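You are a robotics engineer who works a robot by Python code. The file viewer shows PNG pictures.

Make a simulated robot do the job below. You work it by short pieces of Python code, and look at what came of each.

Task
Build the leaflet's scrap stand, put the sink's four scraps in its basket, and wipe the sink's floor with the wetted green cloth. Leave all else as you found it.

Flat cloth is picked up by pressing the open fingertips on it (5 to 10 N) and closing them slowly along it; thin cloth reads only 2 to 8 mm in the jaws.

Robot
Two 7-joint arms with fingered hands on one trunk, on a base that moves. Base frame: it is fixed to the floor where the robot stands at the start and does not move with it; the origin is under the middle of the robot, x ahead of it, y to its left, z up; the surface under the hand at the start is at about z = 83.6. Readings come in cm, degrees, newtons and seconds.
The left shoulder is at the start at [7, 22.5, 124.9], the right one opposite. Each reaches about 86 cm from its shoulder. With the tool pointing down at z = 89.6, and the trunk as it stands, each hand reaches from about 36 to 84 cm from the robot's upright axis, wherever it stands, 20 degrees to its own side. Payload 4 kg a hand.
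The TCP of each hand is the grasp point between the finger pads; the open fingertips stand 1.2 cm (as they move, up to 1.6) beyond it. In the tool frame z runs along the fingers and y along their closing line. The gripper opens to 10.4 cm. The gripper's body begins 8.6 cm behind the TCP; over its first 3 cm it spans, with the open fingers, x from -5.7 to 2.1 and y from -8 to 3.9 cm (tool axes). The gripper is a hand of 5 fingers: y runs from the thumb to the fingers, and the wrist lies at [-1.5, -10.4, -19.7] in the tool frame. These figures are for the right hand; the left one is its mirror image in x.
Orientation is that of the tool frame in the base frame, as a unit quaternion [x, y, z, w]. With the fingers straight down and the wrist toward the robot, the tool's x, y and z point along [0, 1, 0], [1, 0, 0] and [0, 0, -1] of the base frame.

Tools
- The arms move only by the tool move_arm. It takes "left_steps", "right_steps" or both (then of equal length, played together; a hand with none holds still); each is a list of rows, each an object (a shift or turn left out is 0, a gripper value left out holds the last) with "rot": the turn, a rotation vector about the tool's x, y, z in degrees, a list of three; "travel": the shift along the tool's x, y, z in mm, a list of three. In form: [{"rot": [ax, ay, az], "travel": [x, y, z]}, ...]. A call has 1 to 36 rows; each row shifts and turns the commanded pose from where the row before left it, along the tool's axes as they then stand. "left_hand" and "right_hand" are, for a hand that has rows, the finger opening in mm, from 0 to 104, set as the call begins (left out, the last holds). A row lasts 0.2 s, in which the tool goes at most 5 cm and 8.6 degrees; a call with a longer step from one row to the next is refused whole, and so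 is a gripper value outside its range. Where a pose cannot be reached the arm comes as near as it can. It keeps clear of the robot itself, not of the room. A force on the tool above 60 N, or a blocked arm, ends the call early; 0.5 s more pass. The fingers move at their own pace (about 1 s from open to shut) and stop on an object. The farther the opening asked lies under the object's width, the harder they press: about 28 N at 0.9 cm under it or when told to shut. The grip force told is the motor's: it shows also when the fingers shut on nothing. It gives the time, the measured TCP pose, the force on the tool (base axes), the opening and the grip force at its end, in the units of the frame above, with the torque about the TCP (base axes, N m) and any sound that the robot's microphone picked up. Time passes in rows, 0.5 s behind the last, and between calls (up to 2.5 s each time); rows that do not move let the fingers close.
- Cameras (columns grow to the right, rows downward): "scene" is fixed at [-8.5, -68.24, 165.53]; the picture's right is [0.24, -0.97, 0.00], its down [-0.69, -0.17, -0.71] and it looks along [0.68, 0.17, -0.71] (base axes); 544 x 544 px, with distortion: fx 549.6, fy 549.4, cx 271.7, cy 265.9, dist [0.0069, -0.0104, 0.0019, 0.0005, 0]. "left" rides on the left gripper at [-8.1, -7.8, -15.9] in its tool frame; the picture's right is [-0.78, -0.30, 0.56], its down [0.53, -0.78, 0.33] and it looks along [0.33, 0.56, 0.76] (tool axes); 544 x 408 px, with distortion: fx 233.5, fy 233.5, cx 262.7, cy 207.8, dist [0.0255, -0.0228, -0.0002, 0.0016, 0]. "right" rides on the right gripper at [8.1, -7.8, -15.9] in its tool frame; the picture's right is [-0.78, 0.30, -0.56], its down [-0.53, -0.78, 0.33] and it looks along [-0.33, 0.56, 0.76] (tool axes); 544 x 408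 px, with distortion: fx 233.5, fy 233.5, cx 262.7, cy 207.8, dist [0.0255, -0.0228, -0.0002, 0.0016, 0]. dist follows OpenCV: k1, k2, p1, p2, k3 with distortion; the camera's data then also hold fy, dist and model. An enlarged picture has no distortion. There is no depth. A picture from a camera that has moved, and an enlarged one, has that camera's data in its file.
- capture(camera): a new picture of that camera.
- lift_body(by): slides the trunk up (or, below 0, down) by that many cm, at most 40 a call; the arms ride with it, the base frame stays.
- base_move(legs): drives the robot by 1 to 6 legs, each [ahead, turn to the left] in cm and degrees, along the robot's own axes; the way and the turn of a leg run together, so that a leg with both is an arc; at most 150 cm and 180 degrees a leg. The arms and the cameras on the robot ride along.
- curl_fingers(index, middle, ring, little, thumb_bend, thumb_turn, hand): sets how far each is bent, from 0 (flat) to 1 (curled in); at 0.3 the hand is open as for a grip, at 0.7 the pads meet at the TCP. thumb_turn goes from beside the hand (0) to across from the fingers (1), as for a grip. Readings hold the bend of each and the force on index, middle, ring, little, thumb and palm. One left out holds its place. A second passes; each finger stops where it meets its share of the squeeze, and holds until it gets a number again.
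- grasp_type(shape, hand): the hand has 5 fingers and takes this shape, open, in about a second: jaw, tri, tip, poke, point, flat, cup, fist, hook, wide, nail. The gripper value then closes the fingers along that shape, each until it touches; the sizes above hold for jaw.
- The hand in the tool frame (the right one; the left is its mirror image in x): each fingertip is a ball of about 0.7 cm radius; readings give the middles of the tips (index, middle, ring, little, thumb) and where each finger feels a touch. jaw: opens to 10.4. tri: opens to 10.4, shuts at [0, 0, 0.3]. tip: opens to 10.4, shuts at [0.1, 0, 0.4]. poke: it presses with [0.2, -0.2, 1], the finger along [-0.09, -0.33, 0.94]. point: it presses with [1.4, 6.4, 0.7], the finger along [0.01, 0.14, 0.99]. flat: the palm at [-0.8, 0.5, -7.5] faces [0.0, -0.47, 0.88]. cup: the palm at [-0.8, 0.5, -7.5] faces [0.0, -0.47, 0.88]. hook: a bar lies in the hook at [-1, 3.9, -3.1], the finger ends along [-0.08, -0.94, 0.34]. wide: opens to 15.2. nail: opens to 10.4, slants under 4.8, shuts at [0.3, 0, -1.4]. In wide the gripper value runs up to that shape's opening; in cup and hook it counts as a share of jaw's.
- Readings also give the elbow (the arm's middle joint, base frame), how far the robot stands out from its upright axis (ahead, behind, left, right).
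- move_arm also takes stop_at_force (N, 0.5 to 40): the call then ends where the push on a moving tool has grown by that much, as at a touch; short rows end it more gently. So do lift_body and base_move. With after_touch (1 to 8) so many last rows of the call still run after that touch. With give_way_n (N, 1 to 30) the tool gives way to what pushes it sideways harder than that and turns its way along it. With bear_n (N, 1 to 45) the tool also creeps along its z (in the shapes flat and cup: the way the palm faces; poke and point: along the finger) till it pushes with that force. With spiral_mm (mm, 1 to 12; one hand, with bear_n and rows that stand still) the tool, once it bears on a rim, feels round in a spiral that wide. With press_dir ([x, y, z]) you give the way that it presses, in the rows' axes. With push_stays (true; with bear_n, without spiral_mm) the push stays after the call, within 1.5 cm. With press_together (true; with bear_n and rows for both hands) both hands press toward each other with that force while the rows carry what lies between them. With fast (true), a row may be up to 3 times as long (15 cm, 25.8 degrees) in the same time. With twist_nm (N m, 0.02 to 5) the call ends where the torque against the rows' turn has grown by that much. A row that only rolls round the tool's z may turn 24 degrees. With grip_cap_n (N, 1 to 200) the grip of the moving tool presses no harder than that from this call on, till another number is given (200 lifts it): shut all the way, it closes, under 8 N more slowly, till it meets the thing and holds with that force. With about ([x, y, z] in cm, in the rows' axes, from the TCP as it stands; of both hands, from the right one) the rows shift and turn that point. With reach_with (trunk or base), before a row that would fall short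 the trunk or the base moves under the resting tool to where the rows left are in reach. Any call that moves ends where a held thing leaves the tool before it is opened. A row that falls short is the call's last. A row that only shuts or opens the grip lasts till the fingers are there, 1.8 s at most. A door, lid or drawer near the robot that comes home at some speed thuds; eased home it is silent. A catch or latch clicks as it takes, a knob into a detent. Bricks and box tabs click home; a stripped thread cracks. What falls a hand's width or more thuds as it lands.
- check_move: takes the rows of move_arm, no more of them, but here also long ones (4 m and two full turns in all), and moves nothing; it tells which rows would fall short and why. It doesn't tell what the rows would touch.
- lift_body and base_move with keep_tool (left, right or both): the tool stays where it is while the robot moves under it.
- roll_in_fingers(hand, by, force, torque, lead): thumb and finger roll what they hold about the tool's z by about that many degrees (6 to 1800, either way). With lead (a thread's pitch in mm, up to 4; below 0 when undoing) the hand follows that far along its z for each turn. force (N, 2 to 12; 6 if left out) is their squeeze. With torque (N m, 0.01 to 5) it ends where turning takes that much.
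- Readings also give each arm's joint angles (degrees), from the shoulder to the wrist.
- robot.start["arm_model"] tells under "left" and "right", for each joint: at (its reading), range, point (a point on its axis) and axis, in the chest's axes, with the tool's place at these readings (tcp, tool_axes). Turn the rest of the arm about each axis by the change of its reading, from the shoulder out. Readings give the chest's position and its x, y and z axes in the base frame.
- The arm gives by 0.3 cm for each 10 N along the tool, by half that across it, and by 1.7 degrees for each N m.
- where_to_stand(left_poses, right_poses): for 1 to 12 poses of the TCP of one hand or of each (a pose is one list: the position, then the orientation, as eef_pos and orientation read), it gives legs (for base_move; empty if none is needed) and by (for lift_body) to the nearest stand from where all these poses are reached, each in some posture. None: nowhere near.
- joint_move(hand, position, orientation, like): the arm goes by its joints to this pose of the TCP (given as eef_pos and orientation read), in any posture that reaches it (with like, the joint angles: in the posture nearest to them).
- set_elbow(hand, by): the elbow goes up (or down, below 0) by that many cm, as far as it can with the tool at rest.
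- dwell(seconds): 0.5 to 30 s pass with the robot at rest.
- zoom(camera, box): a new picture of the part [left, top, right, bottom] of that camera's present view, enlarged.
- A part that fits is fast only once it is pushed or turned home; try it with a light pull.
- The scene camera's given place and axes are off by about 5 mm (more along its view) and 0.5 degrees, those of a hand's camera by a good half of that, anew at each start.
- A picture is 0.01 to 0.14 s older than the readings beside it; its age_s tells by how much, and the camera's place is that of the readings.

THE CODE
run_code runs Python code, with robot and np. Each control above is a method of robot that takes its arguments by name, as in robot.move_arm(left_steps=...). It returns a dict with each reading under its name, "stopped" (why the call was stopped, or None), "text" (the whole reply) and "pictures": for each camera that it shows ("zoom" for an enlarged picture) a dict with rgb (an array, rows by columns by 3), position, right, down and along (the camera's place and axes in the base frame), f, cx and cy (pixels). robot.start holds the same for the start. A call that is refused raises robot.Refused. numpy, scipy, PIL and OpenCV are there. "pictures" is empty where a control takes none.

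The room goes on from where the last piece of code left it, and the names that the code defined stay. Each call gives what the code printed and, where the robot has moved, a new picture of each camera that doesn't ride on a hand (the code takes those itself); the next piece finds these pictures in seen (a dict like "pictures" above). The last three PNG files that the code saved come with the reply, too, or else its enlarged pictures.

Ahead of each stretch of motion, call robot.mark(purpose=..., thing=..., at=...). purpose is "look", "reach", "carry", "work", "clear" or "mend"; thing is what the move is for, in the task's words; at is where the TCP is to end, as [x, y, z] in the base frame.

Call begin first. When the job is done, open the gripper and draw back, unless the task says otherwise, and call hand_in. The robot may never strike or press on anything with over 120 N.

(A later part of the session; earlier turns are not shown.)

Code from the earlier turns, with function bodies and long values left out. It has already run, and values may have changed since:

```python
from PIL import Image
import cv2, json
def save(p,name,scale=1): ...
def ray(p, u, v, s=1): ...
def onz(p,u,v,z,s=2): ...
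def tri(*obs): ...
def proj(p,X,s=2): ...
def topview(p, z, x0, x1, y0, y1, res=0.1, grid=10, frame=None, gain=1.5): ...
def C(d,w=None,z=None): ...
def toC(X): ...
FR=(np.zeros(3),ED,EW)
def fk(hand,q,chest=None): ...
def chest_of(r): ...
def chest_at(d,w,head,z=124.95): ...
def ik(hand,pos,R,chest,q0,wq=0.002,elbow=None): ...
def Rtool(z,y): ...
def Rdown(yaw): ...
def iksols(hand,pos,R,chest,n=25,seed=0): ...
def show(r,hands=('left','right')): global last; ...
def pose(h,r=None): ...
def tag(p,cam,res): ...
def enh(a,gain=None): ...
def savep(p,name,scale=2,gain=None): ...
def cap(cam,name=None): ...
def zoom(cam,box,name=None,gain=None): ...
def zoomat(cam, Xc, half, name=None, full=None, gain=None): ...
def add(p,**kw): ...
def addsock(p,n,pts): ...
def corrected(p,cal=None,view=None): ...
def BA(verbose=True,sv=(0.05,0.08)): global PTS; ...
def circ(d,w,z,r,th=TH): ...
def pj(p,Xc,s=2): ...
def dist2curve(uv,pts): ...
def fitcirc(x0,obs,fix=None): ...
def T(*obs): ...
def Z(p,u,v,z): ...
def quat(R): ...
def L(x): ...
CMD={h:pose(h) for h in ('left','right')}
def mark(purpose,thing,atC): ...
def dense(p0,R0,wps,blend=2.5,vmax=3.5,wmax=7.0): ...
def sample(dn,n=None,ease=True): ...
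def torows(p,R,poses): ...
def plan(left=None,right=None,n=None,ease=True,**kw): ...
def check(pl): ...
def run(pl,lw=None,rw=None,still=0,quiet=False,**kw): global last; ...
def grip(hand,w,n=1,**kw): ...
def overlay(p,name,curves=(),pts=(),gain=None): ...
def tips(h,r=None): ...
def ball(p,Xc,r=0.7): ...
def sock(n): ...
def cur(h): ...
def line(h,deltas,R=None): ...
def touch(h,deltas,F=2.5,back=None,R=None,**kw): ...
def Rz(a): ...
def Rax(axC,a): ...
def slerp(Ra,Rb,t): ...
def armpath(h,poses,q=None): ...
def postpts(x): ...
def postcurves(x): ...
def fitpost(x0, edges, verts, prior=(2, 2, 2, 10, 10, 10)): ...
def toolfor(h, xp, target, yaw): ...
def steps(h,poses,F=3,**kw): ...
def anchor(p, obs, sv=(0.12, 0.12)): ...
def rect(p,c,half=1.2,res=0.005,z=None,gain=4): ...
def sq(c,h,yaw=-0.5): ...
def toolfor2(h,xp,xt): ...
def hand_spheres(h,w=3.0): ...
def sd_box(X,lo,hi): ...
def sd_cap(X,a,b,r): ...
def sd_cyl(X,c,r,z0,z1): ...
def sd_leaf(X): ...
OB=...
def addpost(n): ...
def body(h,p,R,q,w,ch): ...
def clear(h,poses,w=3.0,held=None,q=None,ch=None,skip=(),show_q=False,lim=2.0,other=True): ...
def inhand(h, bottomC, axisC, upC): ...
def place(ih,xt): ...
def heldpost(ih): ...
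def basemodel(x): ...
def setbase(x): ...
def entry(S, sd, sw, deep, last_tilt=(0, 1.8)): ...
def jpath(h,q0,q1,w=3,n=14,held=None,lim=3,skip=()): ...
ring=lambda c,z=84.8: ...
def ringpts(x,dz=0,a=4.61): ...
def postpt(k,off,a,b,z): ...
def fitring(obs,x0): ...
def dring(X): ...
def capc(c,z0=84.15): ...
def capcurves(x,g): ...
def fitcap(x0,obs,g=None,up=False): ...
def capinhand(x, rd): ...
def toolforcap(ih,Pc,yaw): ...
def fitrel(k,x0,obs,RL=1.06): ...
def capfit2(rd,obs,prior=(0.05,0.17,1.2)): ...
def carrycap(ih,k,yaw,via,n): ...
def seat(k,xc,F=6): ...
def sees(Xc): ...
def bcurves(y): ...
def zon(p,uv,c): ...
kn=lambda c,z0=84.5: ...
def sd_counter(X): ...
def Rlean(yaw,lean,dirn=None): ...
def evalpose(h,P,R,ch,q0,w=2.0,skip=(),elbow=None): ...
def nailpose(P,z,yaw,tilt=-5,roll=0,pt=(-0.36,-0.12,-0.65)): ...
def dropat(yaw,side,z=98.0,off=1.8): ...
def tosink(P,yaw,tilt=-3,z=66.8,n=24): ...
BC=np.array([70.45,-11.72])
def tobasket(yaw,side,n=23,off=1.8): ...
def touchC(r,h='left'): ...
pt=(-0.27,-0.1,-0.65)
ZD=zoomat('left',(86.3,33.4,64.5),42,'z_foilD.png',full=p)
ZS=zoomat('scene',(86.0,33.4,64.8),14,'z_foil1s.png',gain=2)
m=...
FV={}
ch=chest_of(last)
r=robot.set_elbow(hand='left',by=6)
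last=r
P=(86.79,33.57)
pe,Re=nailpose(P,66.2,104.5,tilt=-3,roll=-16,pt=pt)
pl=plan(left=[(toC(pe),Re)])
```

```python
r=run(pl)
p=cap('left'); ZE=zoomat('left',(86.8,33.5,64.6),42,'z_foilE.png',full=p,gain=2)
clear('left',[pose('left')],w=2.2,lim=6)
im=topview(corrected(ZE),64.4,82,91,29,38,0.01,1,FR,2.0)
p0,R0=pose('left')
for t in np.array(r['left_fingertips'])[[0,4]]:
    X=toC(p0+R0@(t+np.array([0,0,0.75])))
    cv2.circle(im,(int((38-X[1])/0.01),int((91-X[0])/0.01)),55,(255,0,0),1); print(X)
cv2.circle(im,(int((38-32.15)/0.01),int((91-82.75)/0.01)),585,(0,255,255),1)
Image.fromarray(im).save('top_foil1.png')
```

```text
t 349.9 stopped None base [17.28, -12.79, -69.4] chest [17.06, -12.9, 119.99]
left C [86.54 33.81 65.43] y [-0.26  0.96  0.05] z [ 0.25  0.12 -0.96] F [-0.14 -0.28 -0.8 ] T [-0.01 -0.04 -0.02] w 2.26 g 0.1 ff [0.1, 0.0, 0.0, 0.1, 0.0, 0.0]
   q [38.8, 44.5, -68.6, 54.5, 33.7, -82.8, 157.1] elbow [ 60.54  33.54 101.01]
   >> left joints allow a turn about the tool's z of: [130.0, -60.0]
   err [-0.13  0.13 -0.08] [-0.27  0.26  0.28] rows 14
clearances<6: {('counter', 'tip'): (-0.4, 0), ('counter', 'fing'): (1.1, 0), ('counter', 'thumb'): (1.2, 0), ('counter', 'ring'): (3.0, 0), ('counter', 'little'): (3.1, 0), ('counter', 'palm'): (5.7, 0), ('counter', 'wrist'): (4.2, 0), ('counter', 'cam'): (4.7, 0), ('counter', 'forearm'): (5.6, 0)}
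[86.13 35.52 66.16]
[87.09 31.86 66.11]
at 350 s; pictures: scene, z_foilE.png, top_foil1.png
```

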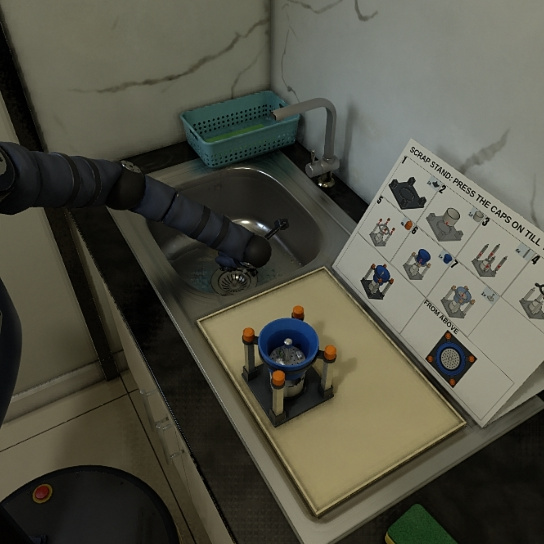

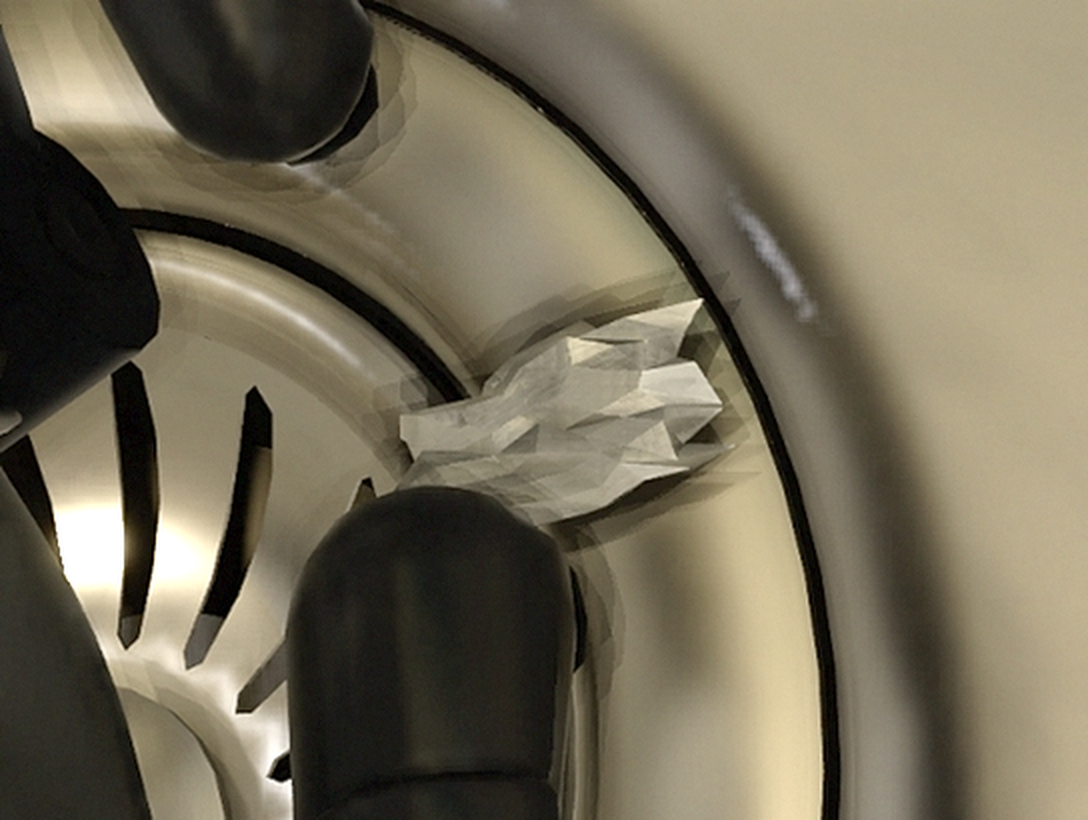

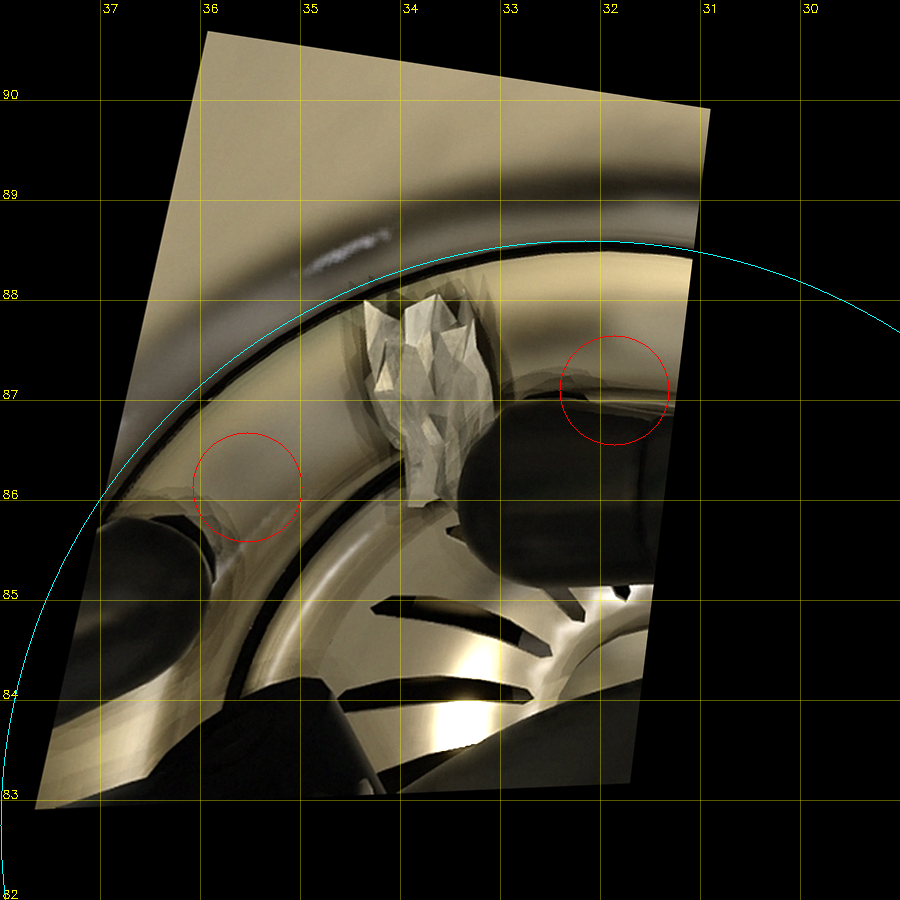

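```python
for k,(a,b) in {'farL':((405,189),(703,299)),'farML':((455,194),(695,361)),'farMR':((499,168),(722,405)),'farR':((533,165),(735,445)),'lobeL2':((469,510),(400,416))}.items():
    X,e=T((ZD,*a),(ZE,*b)); print(k,X,e,'R',round(np.hypot(*(X[:2]-[82.75,32.15])),2))
P=(86.96,33.50)
poses=[nailpose(P,z,104.5,tilt=-3,roll=-16,pt=pt) for z in (65.6,65.1,64.8,64.6,64.45,64.3,64.15,64.0,63.85,63.7)]
r=steps('left',poses,F=2.2,lw=18)
print(touchC(r),r.get('left_touch')); print(tips('left')[[0,4]])
zl=zoomat('left',(86.9,33.5,64.5),38,'z_foil1i.png',gain=2)
clear('left',[pose('left')],w=2.2,lim=4)
```

```text
farL [88.07 34.23 64.69] [0.0, 0.0] R 5.72
farML [87.98 33.84 64.67] [0.0, 0.0] R 5.5
farMR [88.12 33.54 64.62] [0.01, 0.01] R 5.55
farR [88.15 33.33 64.5 ] [0.0, 0.0] R 5.52
lobeL2 [85.95 33.9  64.42] [0.0, 0.0] R 3.65
t 351.8 stopped stopped in row 7 (left hand): the force on the tool changed by as much as was asked; the commanded pose now lies on the row's line, as far along as the tool got base [17.28, -12.79, -69.4] chest [17.04, -12.9, 119.98]
left C [86.77 33.76 63.83] y [-0.26  0.96  0.05] z [ 0.25  0.12 -0.96] F [ 0.07 -0.07  0.3 ] T [-0.   -0.01 -0.02] w 1.77 g 0.1 ff [0.1, 0.1, 0.0, 0.0, 0.7, 0.0]
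   q [38.7, 41.6, -68.5, 49.0, 32.9, -80.0, 155.9] elbow [ 60.68  32.16 100.24]
   >> left_touch: [-, -, -, -, [0.21, -1.93, -0.79]]
   >> left joints allow a turn about the tool's z of: [130.0, -40.0]
   >> stopped in row 7 (left hand): the force on the tool changed by as much as was asked; the commanded pose now lies on the row's line, as far along as the tool got
   cmd [86.85 33.61 63.83]
[None, None, None, None, [86.88, 31.76, 64.44]] [None, None, None, None, [0.21, -1.93, -0.79]]
[[86.32 35.25 65.31]
 [87.07 32.   65.2 ]]
clearances<4: {('counter', 'tip'): (-2.0, 0), ('counter', 'fing'): (-0.5, 0), ('counter', 'thumb'): (-0.4, 0), ('counter', 'ring'): (1.4, 0), ('counter', 'little'): (1.5, 0)}
at 352 s; pictures: scene, z_foil1i.png
```

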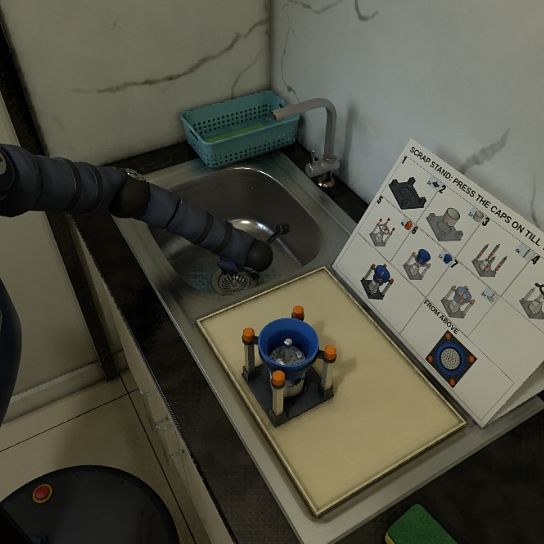

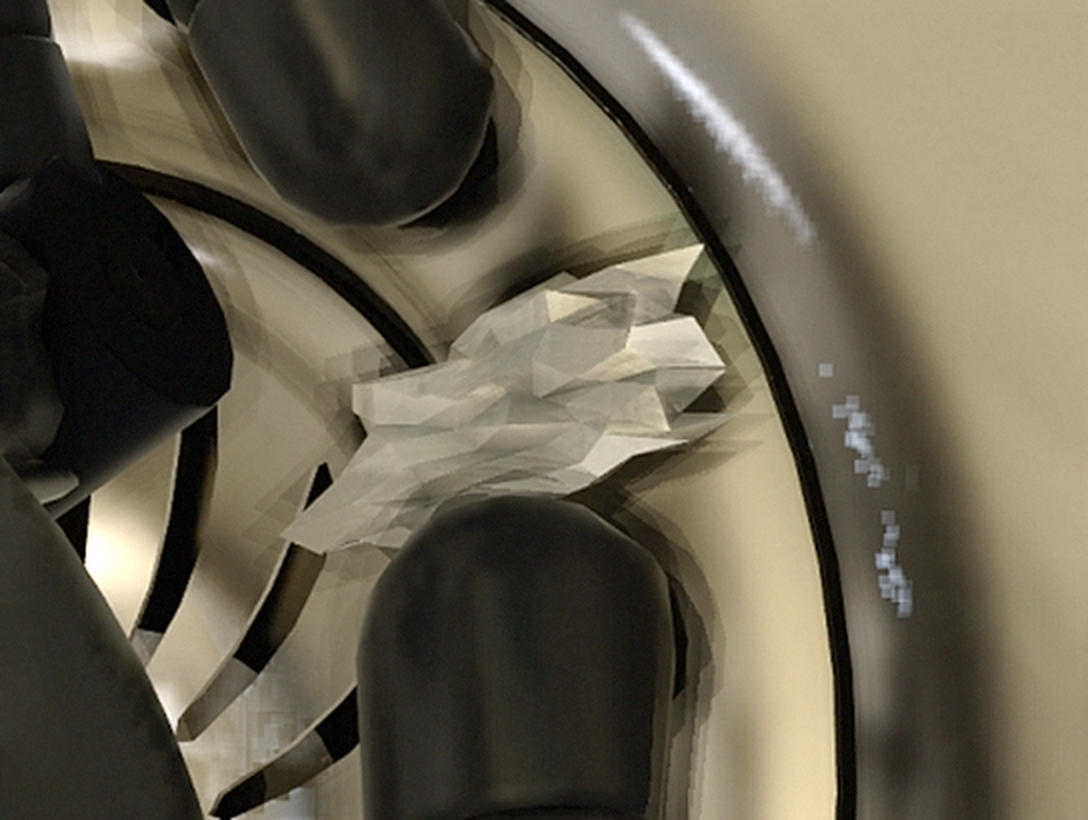

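```python
p0,R0=pose('left'); Pc=toC(p0+R0@np.array((-0.27,-0.1,-0.75))); print(Pc)
Pc[:2]+=np.array([0.05,-0.05])
poses=[nailpose(Pc[:2],Pc[2],104.5,tilt=t,roll=ro,pt=(-0.27,-0.1,-0.75)) for t,ro in [(-2.8,-13),(-2.6,-10),(-2.5,-7.5),(-2.5,-7.5),(-2.5,-7.5)]]
clear('left',poses,w=1.4,lim=4)
CMD['left']=(p0,CMD['left'][1])
r=run({'left':poses},bear_n=4,lw=13)
print(touchC(r),r.get('left_touch'),r['left_fingertips']); print(tips('left')[[0,4]])
zl=zoomat('left',(86.9,33.5,64.5),38,'z_foil1i.png',gain=2)
```

```text
[86.86 33.65 64.62]
clearances<4: {('counter', 'tip'): (-2.0, 0), ('counter', 'fing'): (-0.4, 0), ('counter', 'thumb'): (-0.3, 1), ('counter', 'ring'): (1.6, 0), ('counter', 'little'): (1.8, 0), ('counter', 'cam'): (2.0, 2)}
t 353.3 stopped None base [17.28, -12.79, -69.4] chest [17.01, -13.02, 119.95]
left C [86.85 33.67 63.71] y [-0.25  0.97  0.05] z [ 0.12  0.08 -0.99] F [0.35 0.92 5.6 ] T [-0.08  0.04  0.  ] w 1.43 g 0.1 ff [1.4, 0.0, 0.1, 0.0, 3.8, 0.0]
   q [41.6, 38.3, -67.1, 39.8, 37.6, -80.4, 144.2] elbow [ 61.62  29.95 100.28]
   >> left_touch: [[-0.35, 1.5, -0.72], -, -, -, [-0.03, -1.45, -0.77]]
   >> left joints allow a turn about the tool's z of: [190.0, -20.0]
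   err [ 0.13 -0.01 -0.14] [ 0.24 -0.15  0.04] rows 5
[[86.72, 35.15, 64.54], None, None, None, [87.15, 32.22, 64.41]] [[-0.35, 1.5, -0.72], None, None, None, [-0.03, -1.45, -0.77]] [[-0.35, 1.36, -1.36], [0.77, -0.29, -4.71], [2.49, -0.68, -5.49], [3.57, -0.8, -6.12], [-0.13, -1.4, -1.65]]
[[86.68 34.96 65.17]
 [87.13 32.22 65.3 ]]
at 353 s; pictures: scene, z_foil1i.png
```

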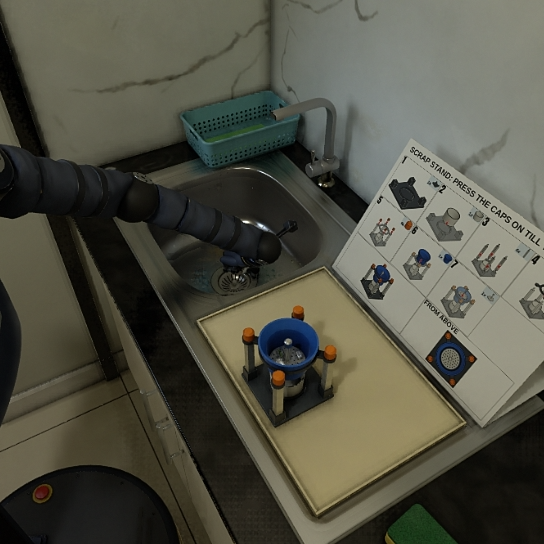

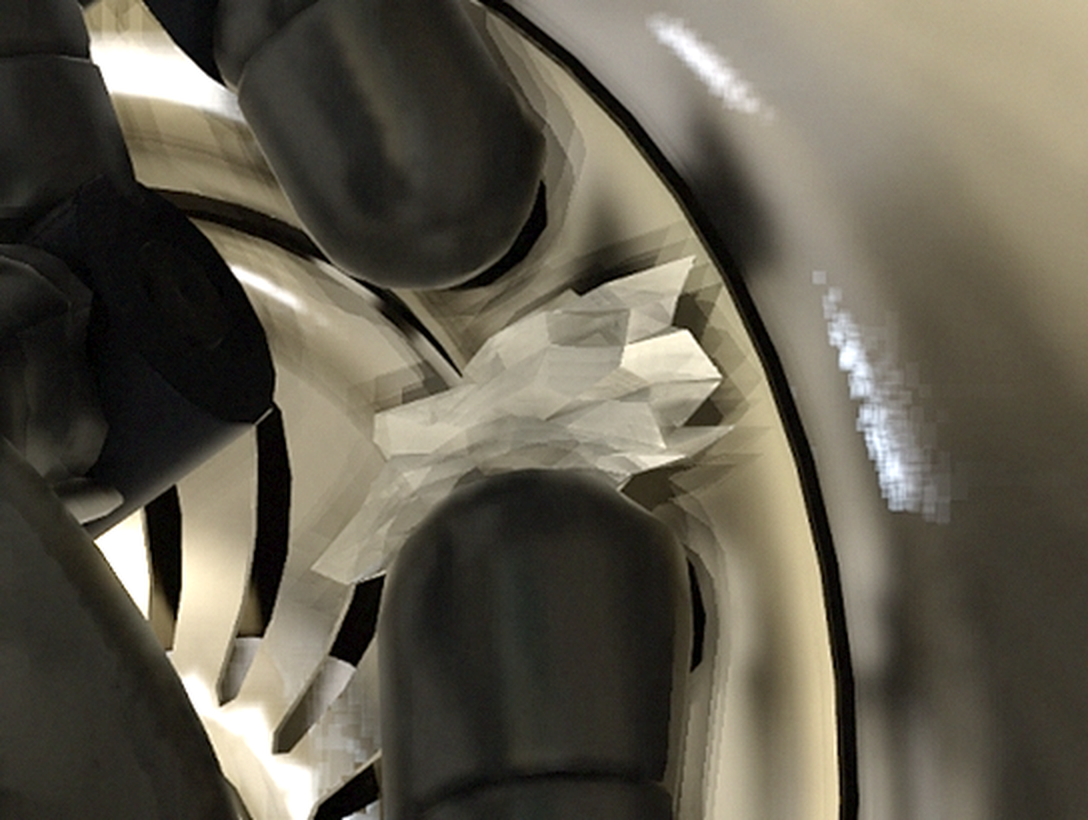

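```python
r=grip('left',0,n=4,grip_cap_n=5,bear_n=4.5)
print(touchC(r),r.get('left_touch'),r['left_fingertips']); print(tips('left')[[0,4]])
zl=zoomat('left',(86.9,33.5,64.5),38,'z_foil1j.png',gain=2)
```

```text
t 354.6 stopped None base [17.28, -12.79, -69.4] chest [17.04, -13.03, 119.95]
left C [86.9  33.53 63.83] y [-0.25  0.97  0.05] z [ 0.12  0.08 -0.99] F [-0.42  0.57  3.9 ] T [ 0.04 -0.02 -0.01] w 0.61 g 4.8 ff [7.6, 0.0, 0.0, 0.0, 4.5, 0.1]
   q [41.7, 38.2, -67.1, 39.8, 37.6, -80.5, 144.2] elbow [ 61.62  29.95 100.28]
   >> left_touch: [[-0.27, 0.6, -0.76], -, -, -, [-0.24, -0.66, -1.07]]
   >> left joints allow a turn about the tool's z of: [190.0, -20.0]
   err [ 0.06 -0.14  0.12] [0. 0. 0.] rows 4
[[86.92, 34.12, 64.65], None, None, None, [87.17, 32.87, 64.89]] [[-0.27, 0.6, -0.76], None, None, None, [-0.24, -0.66, -1.07]] [[-0.38, 1.0, -1.36], [0.78, -0.29, -5.16], [2.49, -0.71, -6.1], [3.63, -0.67, -6.59], [-0.35, -1.2, -1.62]]
[[86.85 34.48 65.27]
 [87.35 32.33 65.42]]
at 355 s; pictures: scene, z_foil1j.png
```

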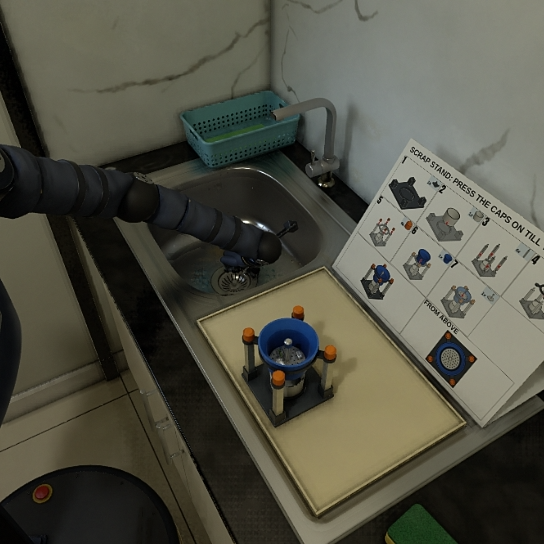

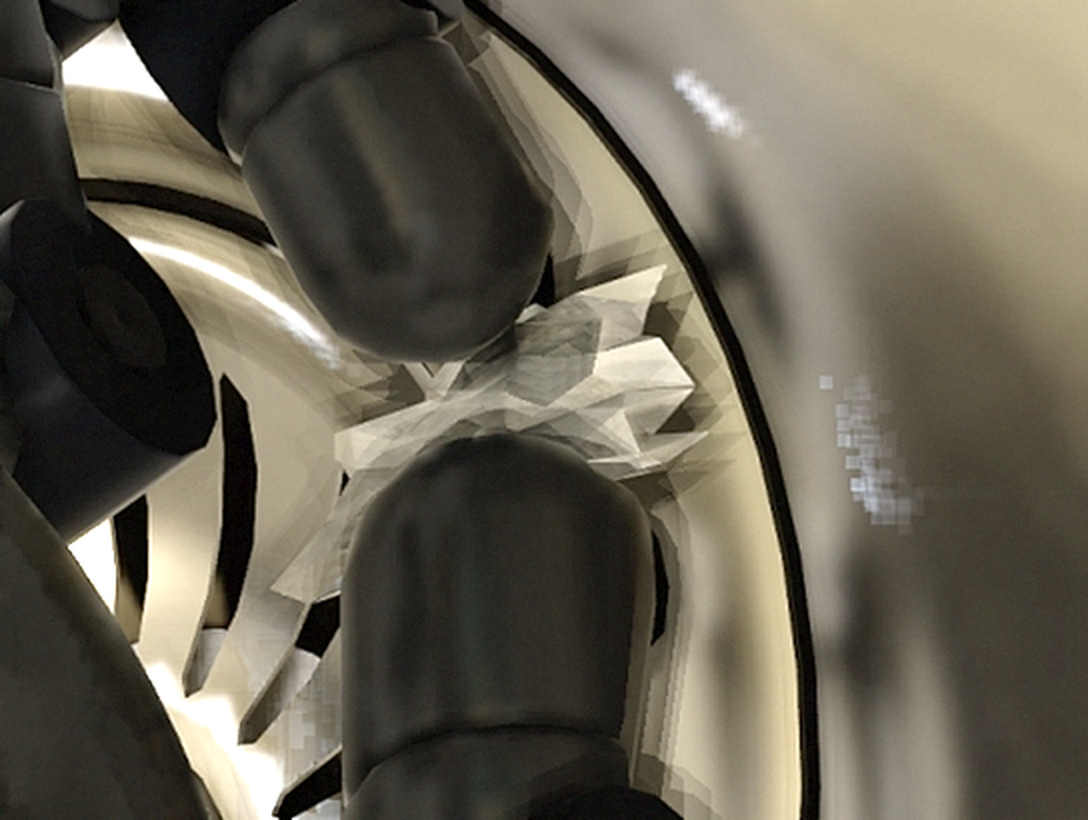

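```python
CMD['left']=(CMD['left'][0]+np.array([0,0,-0.14]),CMD['left'][1])
mark('carry','scrap',(70.5,-10.0,97.4))
r=run(line('left',[(0,0,0.4),(0,0,0.8),(0,0,0.8)]))
print(touchC(r),r.get('left_touch'),r['left_fingertips'])
p=cap('left'); 
zl=zoomat('left',toC(pose('left')[0])+np.array([0,0,0.0]),44,'z_foil1k.png',gain=2)
```

```text
t 355.6 stopped None base [17.28, -12.79, -69.4] chest [16.98, -12.92, 120.01]
left C [86.83 33.69 65.45] y [-0.25  0.97  0.05] z [ 0.12  0.08 -0.99] F [ 0.21 -0.49  0.5 ] T [-0.02  0.01  0.  ] w 0.58 g 4.8 ff [5.4, 0.0, 0.0, 0.1, 4.6, 0.0]
   q [41.4, 41.9, -66.3, 46.9, 37.9, -84.1, 145.5] elbow [ 61.49  31.99 101.13]
   >> left_touch: [[-0.18, 0.39, -0.85], -, -, -, [-0.31, -0.78, -1.04]]
   >> left joints allow a turn about the tool's z of: [200.0, -30.0]
   err [-0.08  0.16 -0.24] [-0.05  0.11 -0.11] rows 3
[[86.8, 34.05, 66.33], None, None, None, [87.2, 32.93, 66.48]] [[-0.18, 0.39, -0.85], None, None, None, [-0.31, -0.78, -1.04]] [[-0.38, 1.0, -1.36], [0.77, -0.32, -5.7], [2.49, -0.52, -6.34], [3.71, -0.61, -6.93], [-0.31, -1.17, -1.48]]
at 356 s; pictures: scene, z_foil1k.png
```

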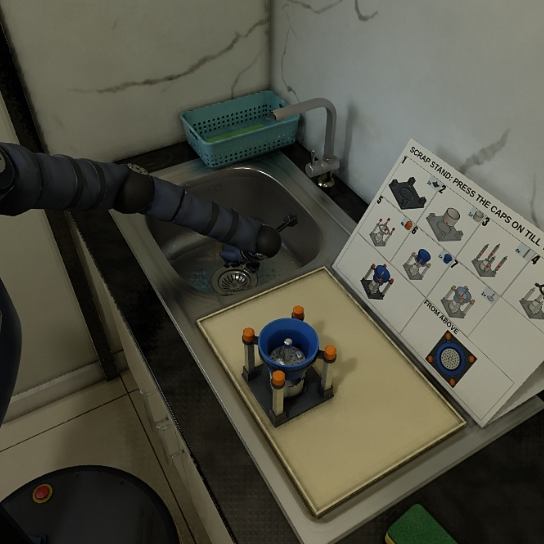

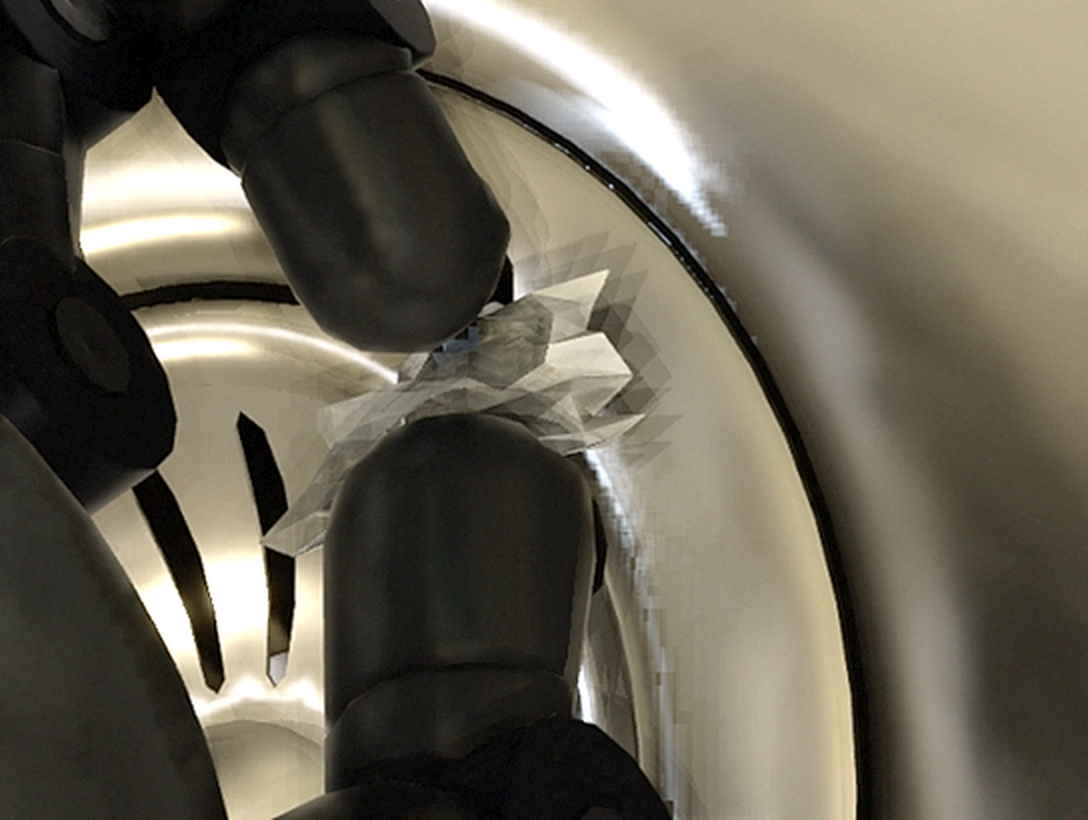

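```python
p0,R0=CMD['left']; t=toC(p0)
ya=toC(Rdown(-25)[:,1])[:2]
pd,Rd=nailpose(BC+1.7*ya,98.1,-25,tilt=0,pt=(-0.25,-0.15,-0.75)); e=toC(pd)
pl=plan(left=[((t[0]-1,t[1]-1,75),slerp(R0,Rd,0.16)),((t[0]-3.5,26.5,86),slerp(R0,Rd,0.42)),((77.5,14,97),slerp(R0,Rd,0.7)),((e[0]+1.5,e[1]+10,100.5),slerp(R0,Rd,0.93)),((e[0]+0.2,e[1]+1.2,99.8),Rd),(e,Rd)],n=30)
rr=check(pl); clear('left',pl['left'],w=0.6,show_q=4,lim=3)
print(max(np.linalg.norm(x['rot']) for x in torows(*CMD['left'],pl['left'])))
```

```text
every row is in reach
left fingertips at the last pose, as now bent (base frame): [[42.5, -60.5, 98.9], [43.3, -59.0, 103.2], [44.8, -58.2, 103.9], [45.9, -57.7, 104.4], [41.9, -58.5, 99.0]]
0 [86.8 33.5 66.4] [ 42.  43. -67.  50.  38. -85. 145.] 0.0 0.0 elb [ 61.  33. 102.]
4 [85.8 32.2 75.5] [ 42.  60. -68.  82.  35. -91. 138.] 0.0 0.0 elb [ 60.  40. 107.]
8 [84.2 28.5 82.4] [ 46.  69. -69. 102.  33. -92. 126.] 0.0 0.0 elb [ 59.  44. 111.]
12 [81.8 23.1 89. ] [ 51.  73. -68. 118.  34. -92. 112.] 0.0 0.0 elb [ 58.  45. 113.]
16 [78.4 15.9 95.3] [ 58.  72. -65. 129.  39. -95.  97.] 0.0 0.0 elb [ 59.  44. 114.]
20 [75.8  6.6 98.6] [ 64.  60. -65. 130.  43. -98.  85.] 0.0 0.0 elb [ 63.  39. 113.]
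24 [ 73.6  -3.4 100.4] [ 70.  45. -67. 125.  45. -97.  76.] 0.0 0.0 elb [ 67.  31. 112.]
28 [ 72.3 -12.   97.9] [ 70.  32. -72. 115.  42. -94.  73.] 0.0 0.0 elb [ 68.  24. 111.]
29 [ 72.2 -12.3  97.4] [ 70.  32. -72. 115.  41. -93.  73.] 0.0 0.0 elb [ 68.  23. 111.]
clearances<3: {('counter', 'tip'): (0.7, 0), ('counter', 'fing'): (2.3, 0), ('counter', 'thumb'): (2.3, 0), ('counter', 'cam'): (2.3, 0), ('ring', 'tip'): (1.0, 29), ('postFL', 'tip'): (2.5, 26), ('basket', 'tip'): (-1.0, 29), ('sieve', 'tip'): (-0.7, 29), ('sieve', 'thumb'): (0.4, 29), ('basket', 'fing'): (0.6, 29), ('basket', 'thumb'): (0.7, 29), ('postFR', 'tip'): (2.2, 29), ('postFR', 'fing'): (1.9, 29), ('ring', 'fing'): (1.1, 29), ('sieve', 'fing'): (3.0, 29)}
5.246749173146837
at 356 s; pictures: scene
```

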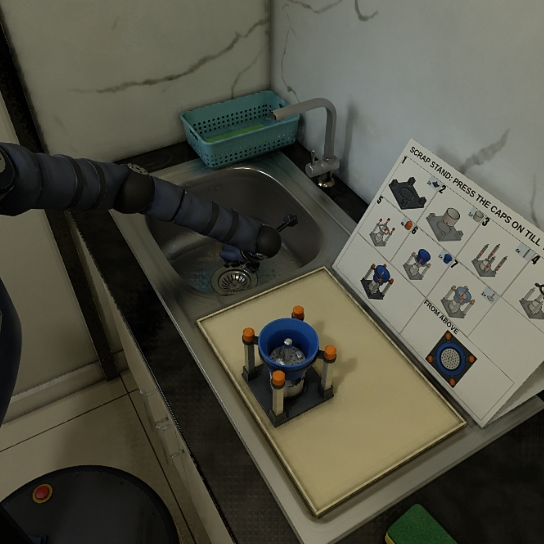

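```python
mark('carry','scrap',tuple(e))
r=run(pl)
print(r.get('left_touch'))
p=cap('left','L80.png')
zl=zoomat('left',(71,-12,96.5),60,'z_foil1m.png',full=p)
```

```text
t 362.1 stopped None base [17.28, -12.79, -69.4] chest [16.97, -12.95, 120.06]
left C [ 72.27 -12.06  97.47] y [ 0.91 -0.42 -0.  ] z [-0. -0. -1.] F [-0.42 -0.14  0.8 ] T [-0.01 -0.02  0.  ] w 0.56 g 4.5 ff [6.2, 0.1, 0.0, 0.0, 4.4, 0.0]
   q [69.4, 32.2, -71.7, 115.3, 40.9, -93.6, 73.1] elbow [ 68.31  23.82 110.47]
   >> left_touch: [[-0.18, 0.44, -0.81], -, -, -, [-0.4, -0.65, -1.05]]
   >> left joints allow a turn about the tool's z of: [230.0, -130.0]
   err [0.04 0.22 0.12] [-0.28  0.2   0.28] rows 30
[[-0.18, 0.44, -0.81], None, None, None, [-0.4, -0.65, -1.05]]
at 362 s; pictures: scene, L80.png, z_foil1m.png
```

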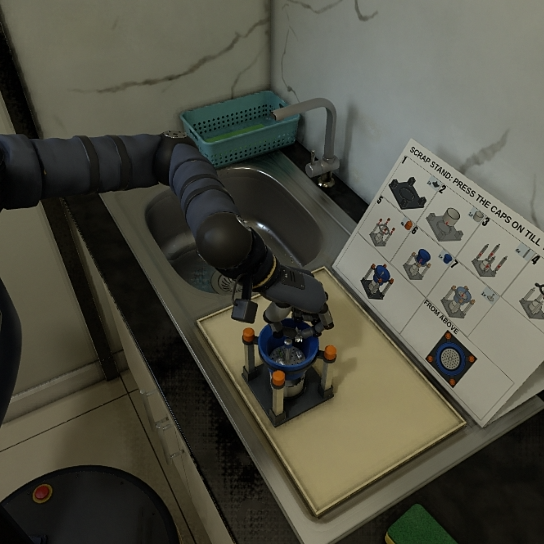

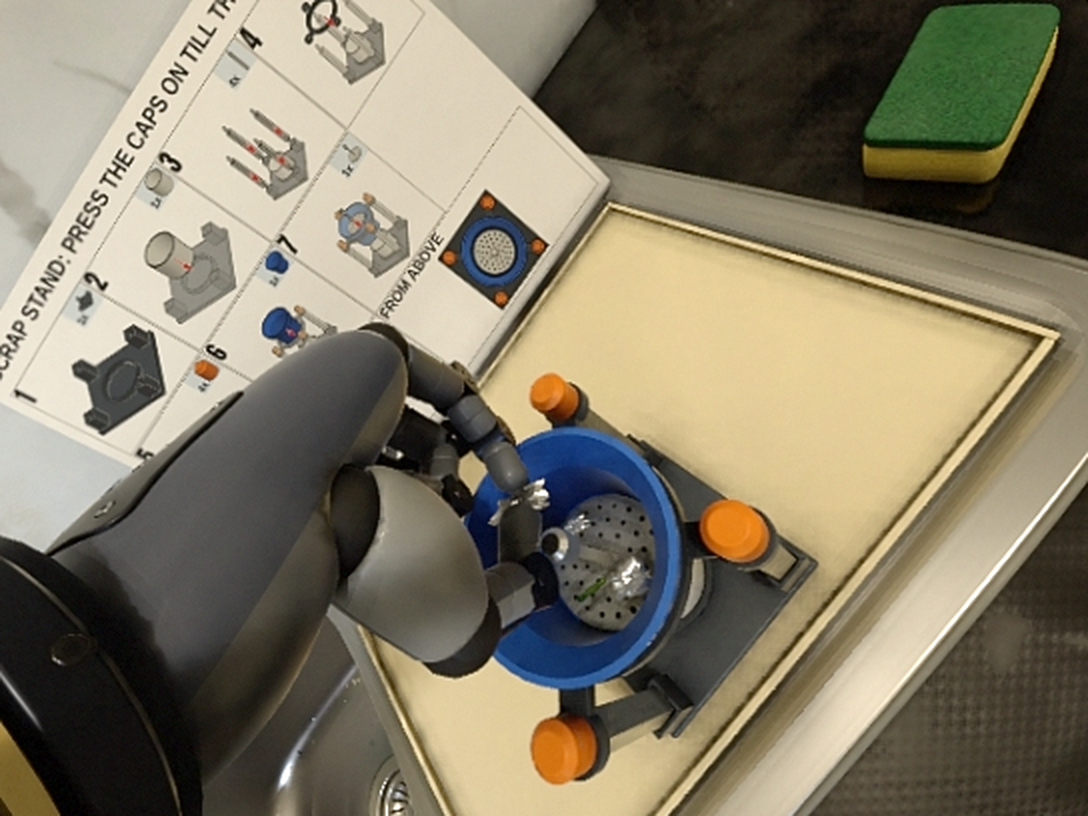

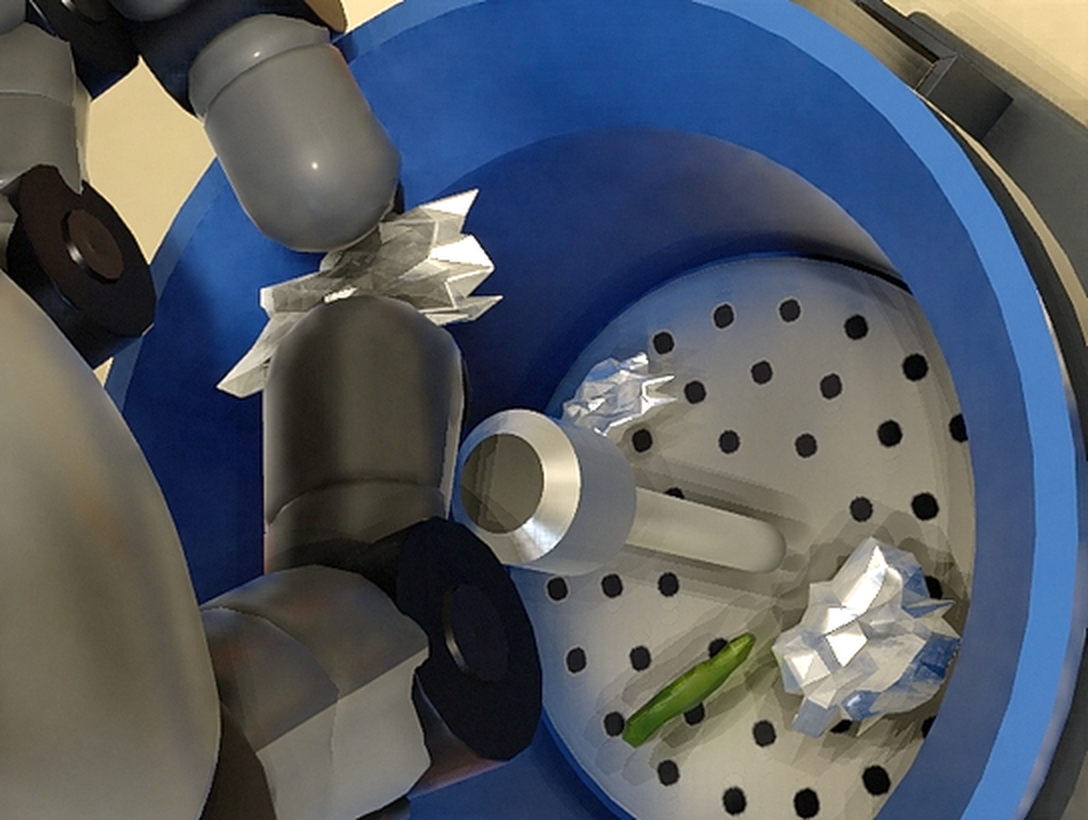

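```python
r=grip('left',24,n=2)
p=cap('left','L81.png')
zl=zoomat('left',(70.45,-11.72,94.5),60,'z_foil1m.png',full=p)
zs=zoomat('scene',(70.45,-11.72,94),36,'z_basket4.png')
```

```text
t 363.8 stopped None base [17.28, -12.79, -69.4] chest [16.97, -12.95, 120.06]
left C [ 72.28 -12.03  97.46] y [ 0.91 -0.42  0.  ] z [-0.   -0.01 -1.  ] F [-0.   -0.57 -0.1 ] T [-0.04  0.01  0.01] w 2.41 g 0.0 ff [0.0, 0.1, 0.1, 0.0, 0.1, 0.0]
   q [69.4, 32.3, -71.7, 115.3, 40.9, -93.6, 73.2] elbow [ 68.24  23.71 110.4 ]
   >> left joints allow a turn about the tool's z of: [230.0, -130.0]
   err [0.05 0.24 0.11] [-0.44  0.17  0.28] rows 2
at 364 s; pictures: scene, L81.png, z_foil1m.png, z_basket4.png
```

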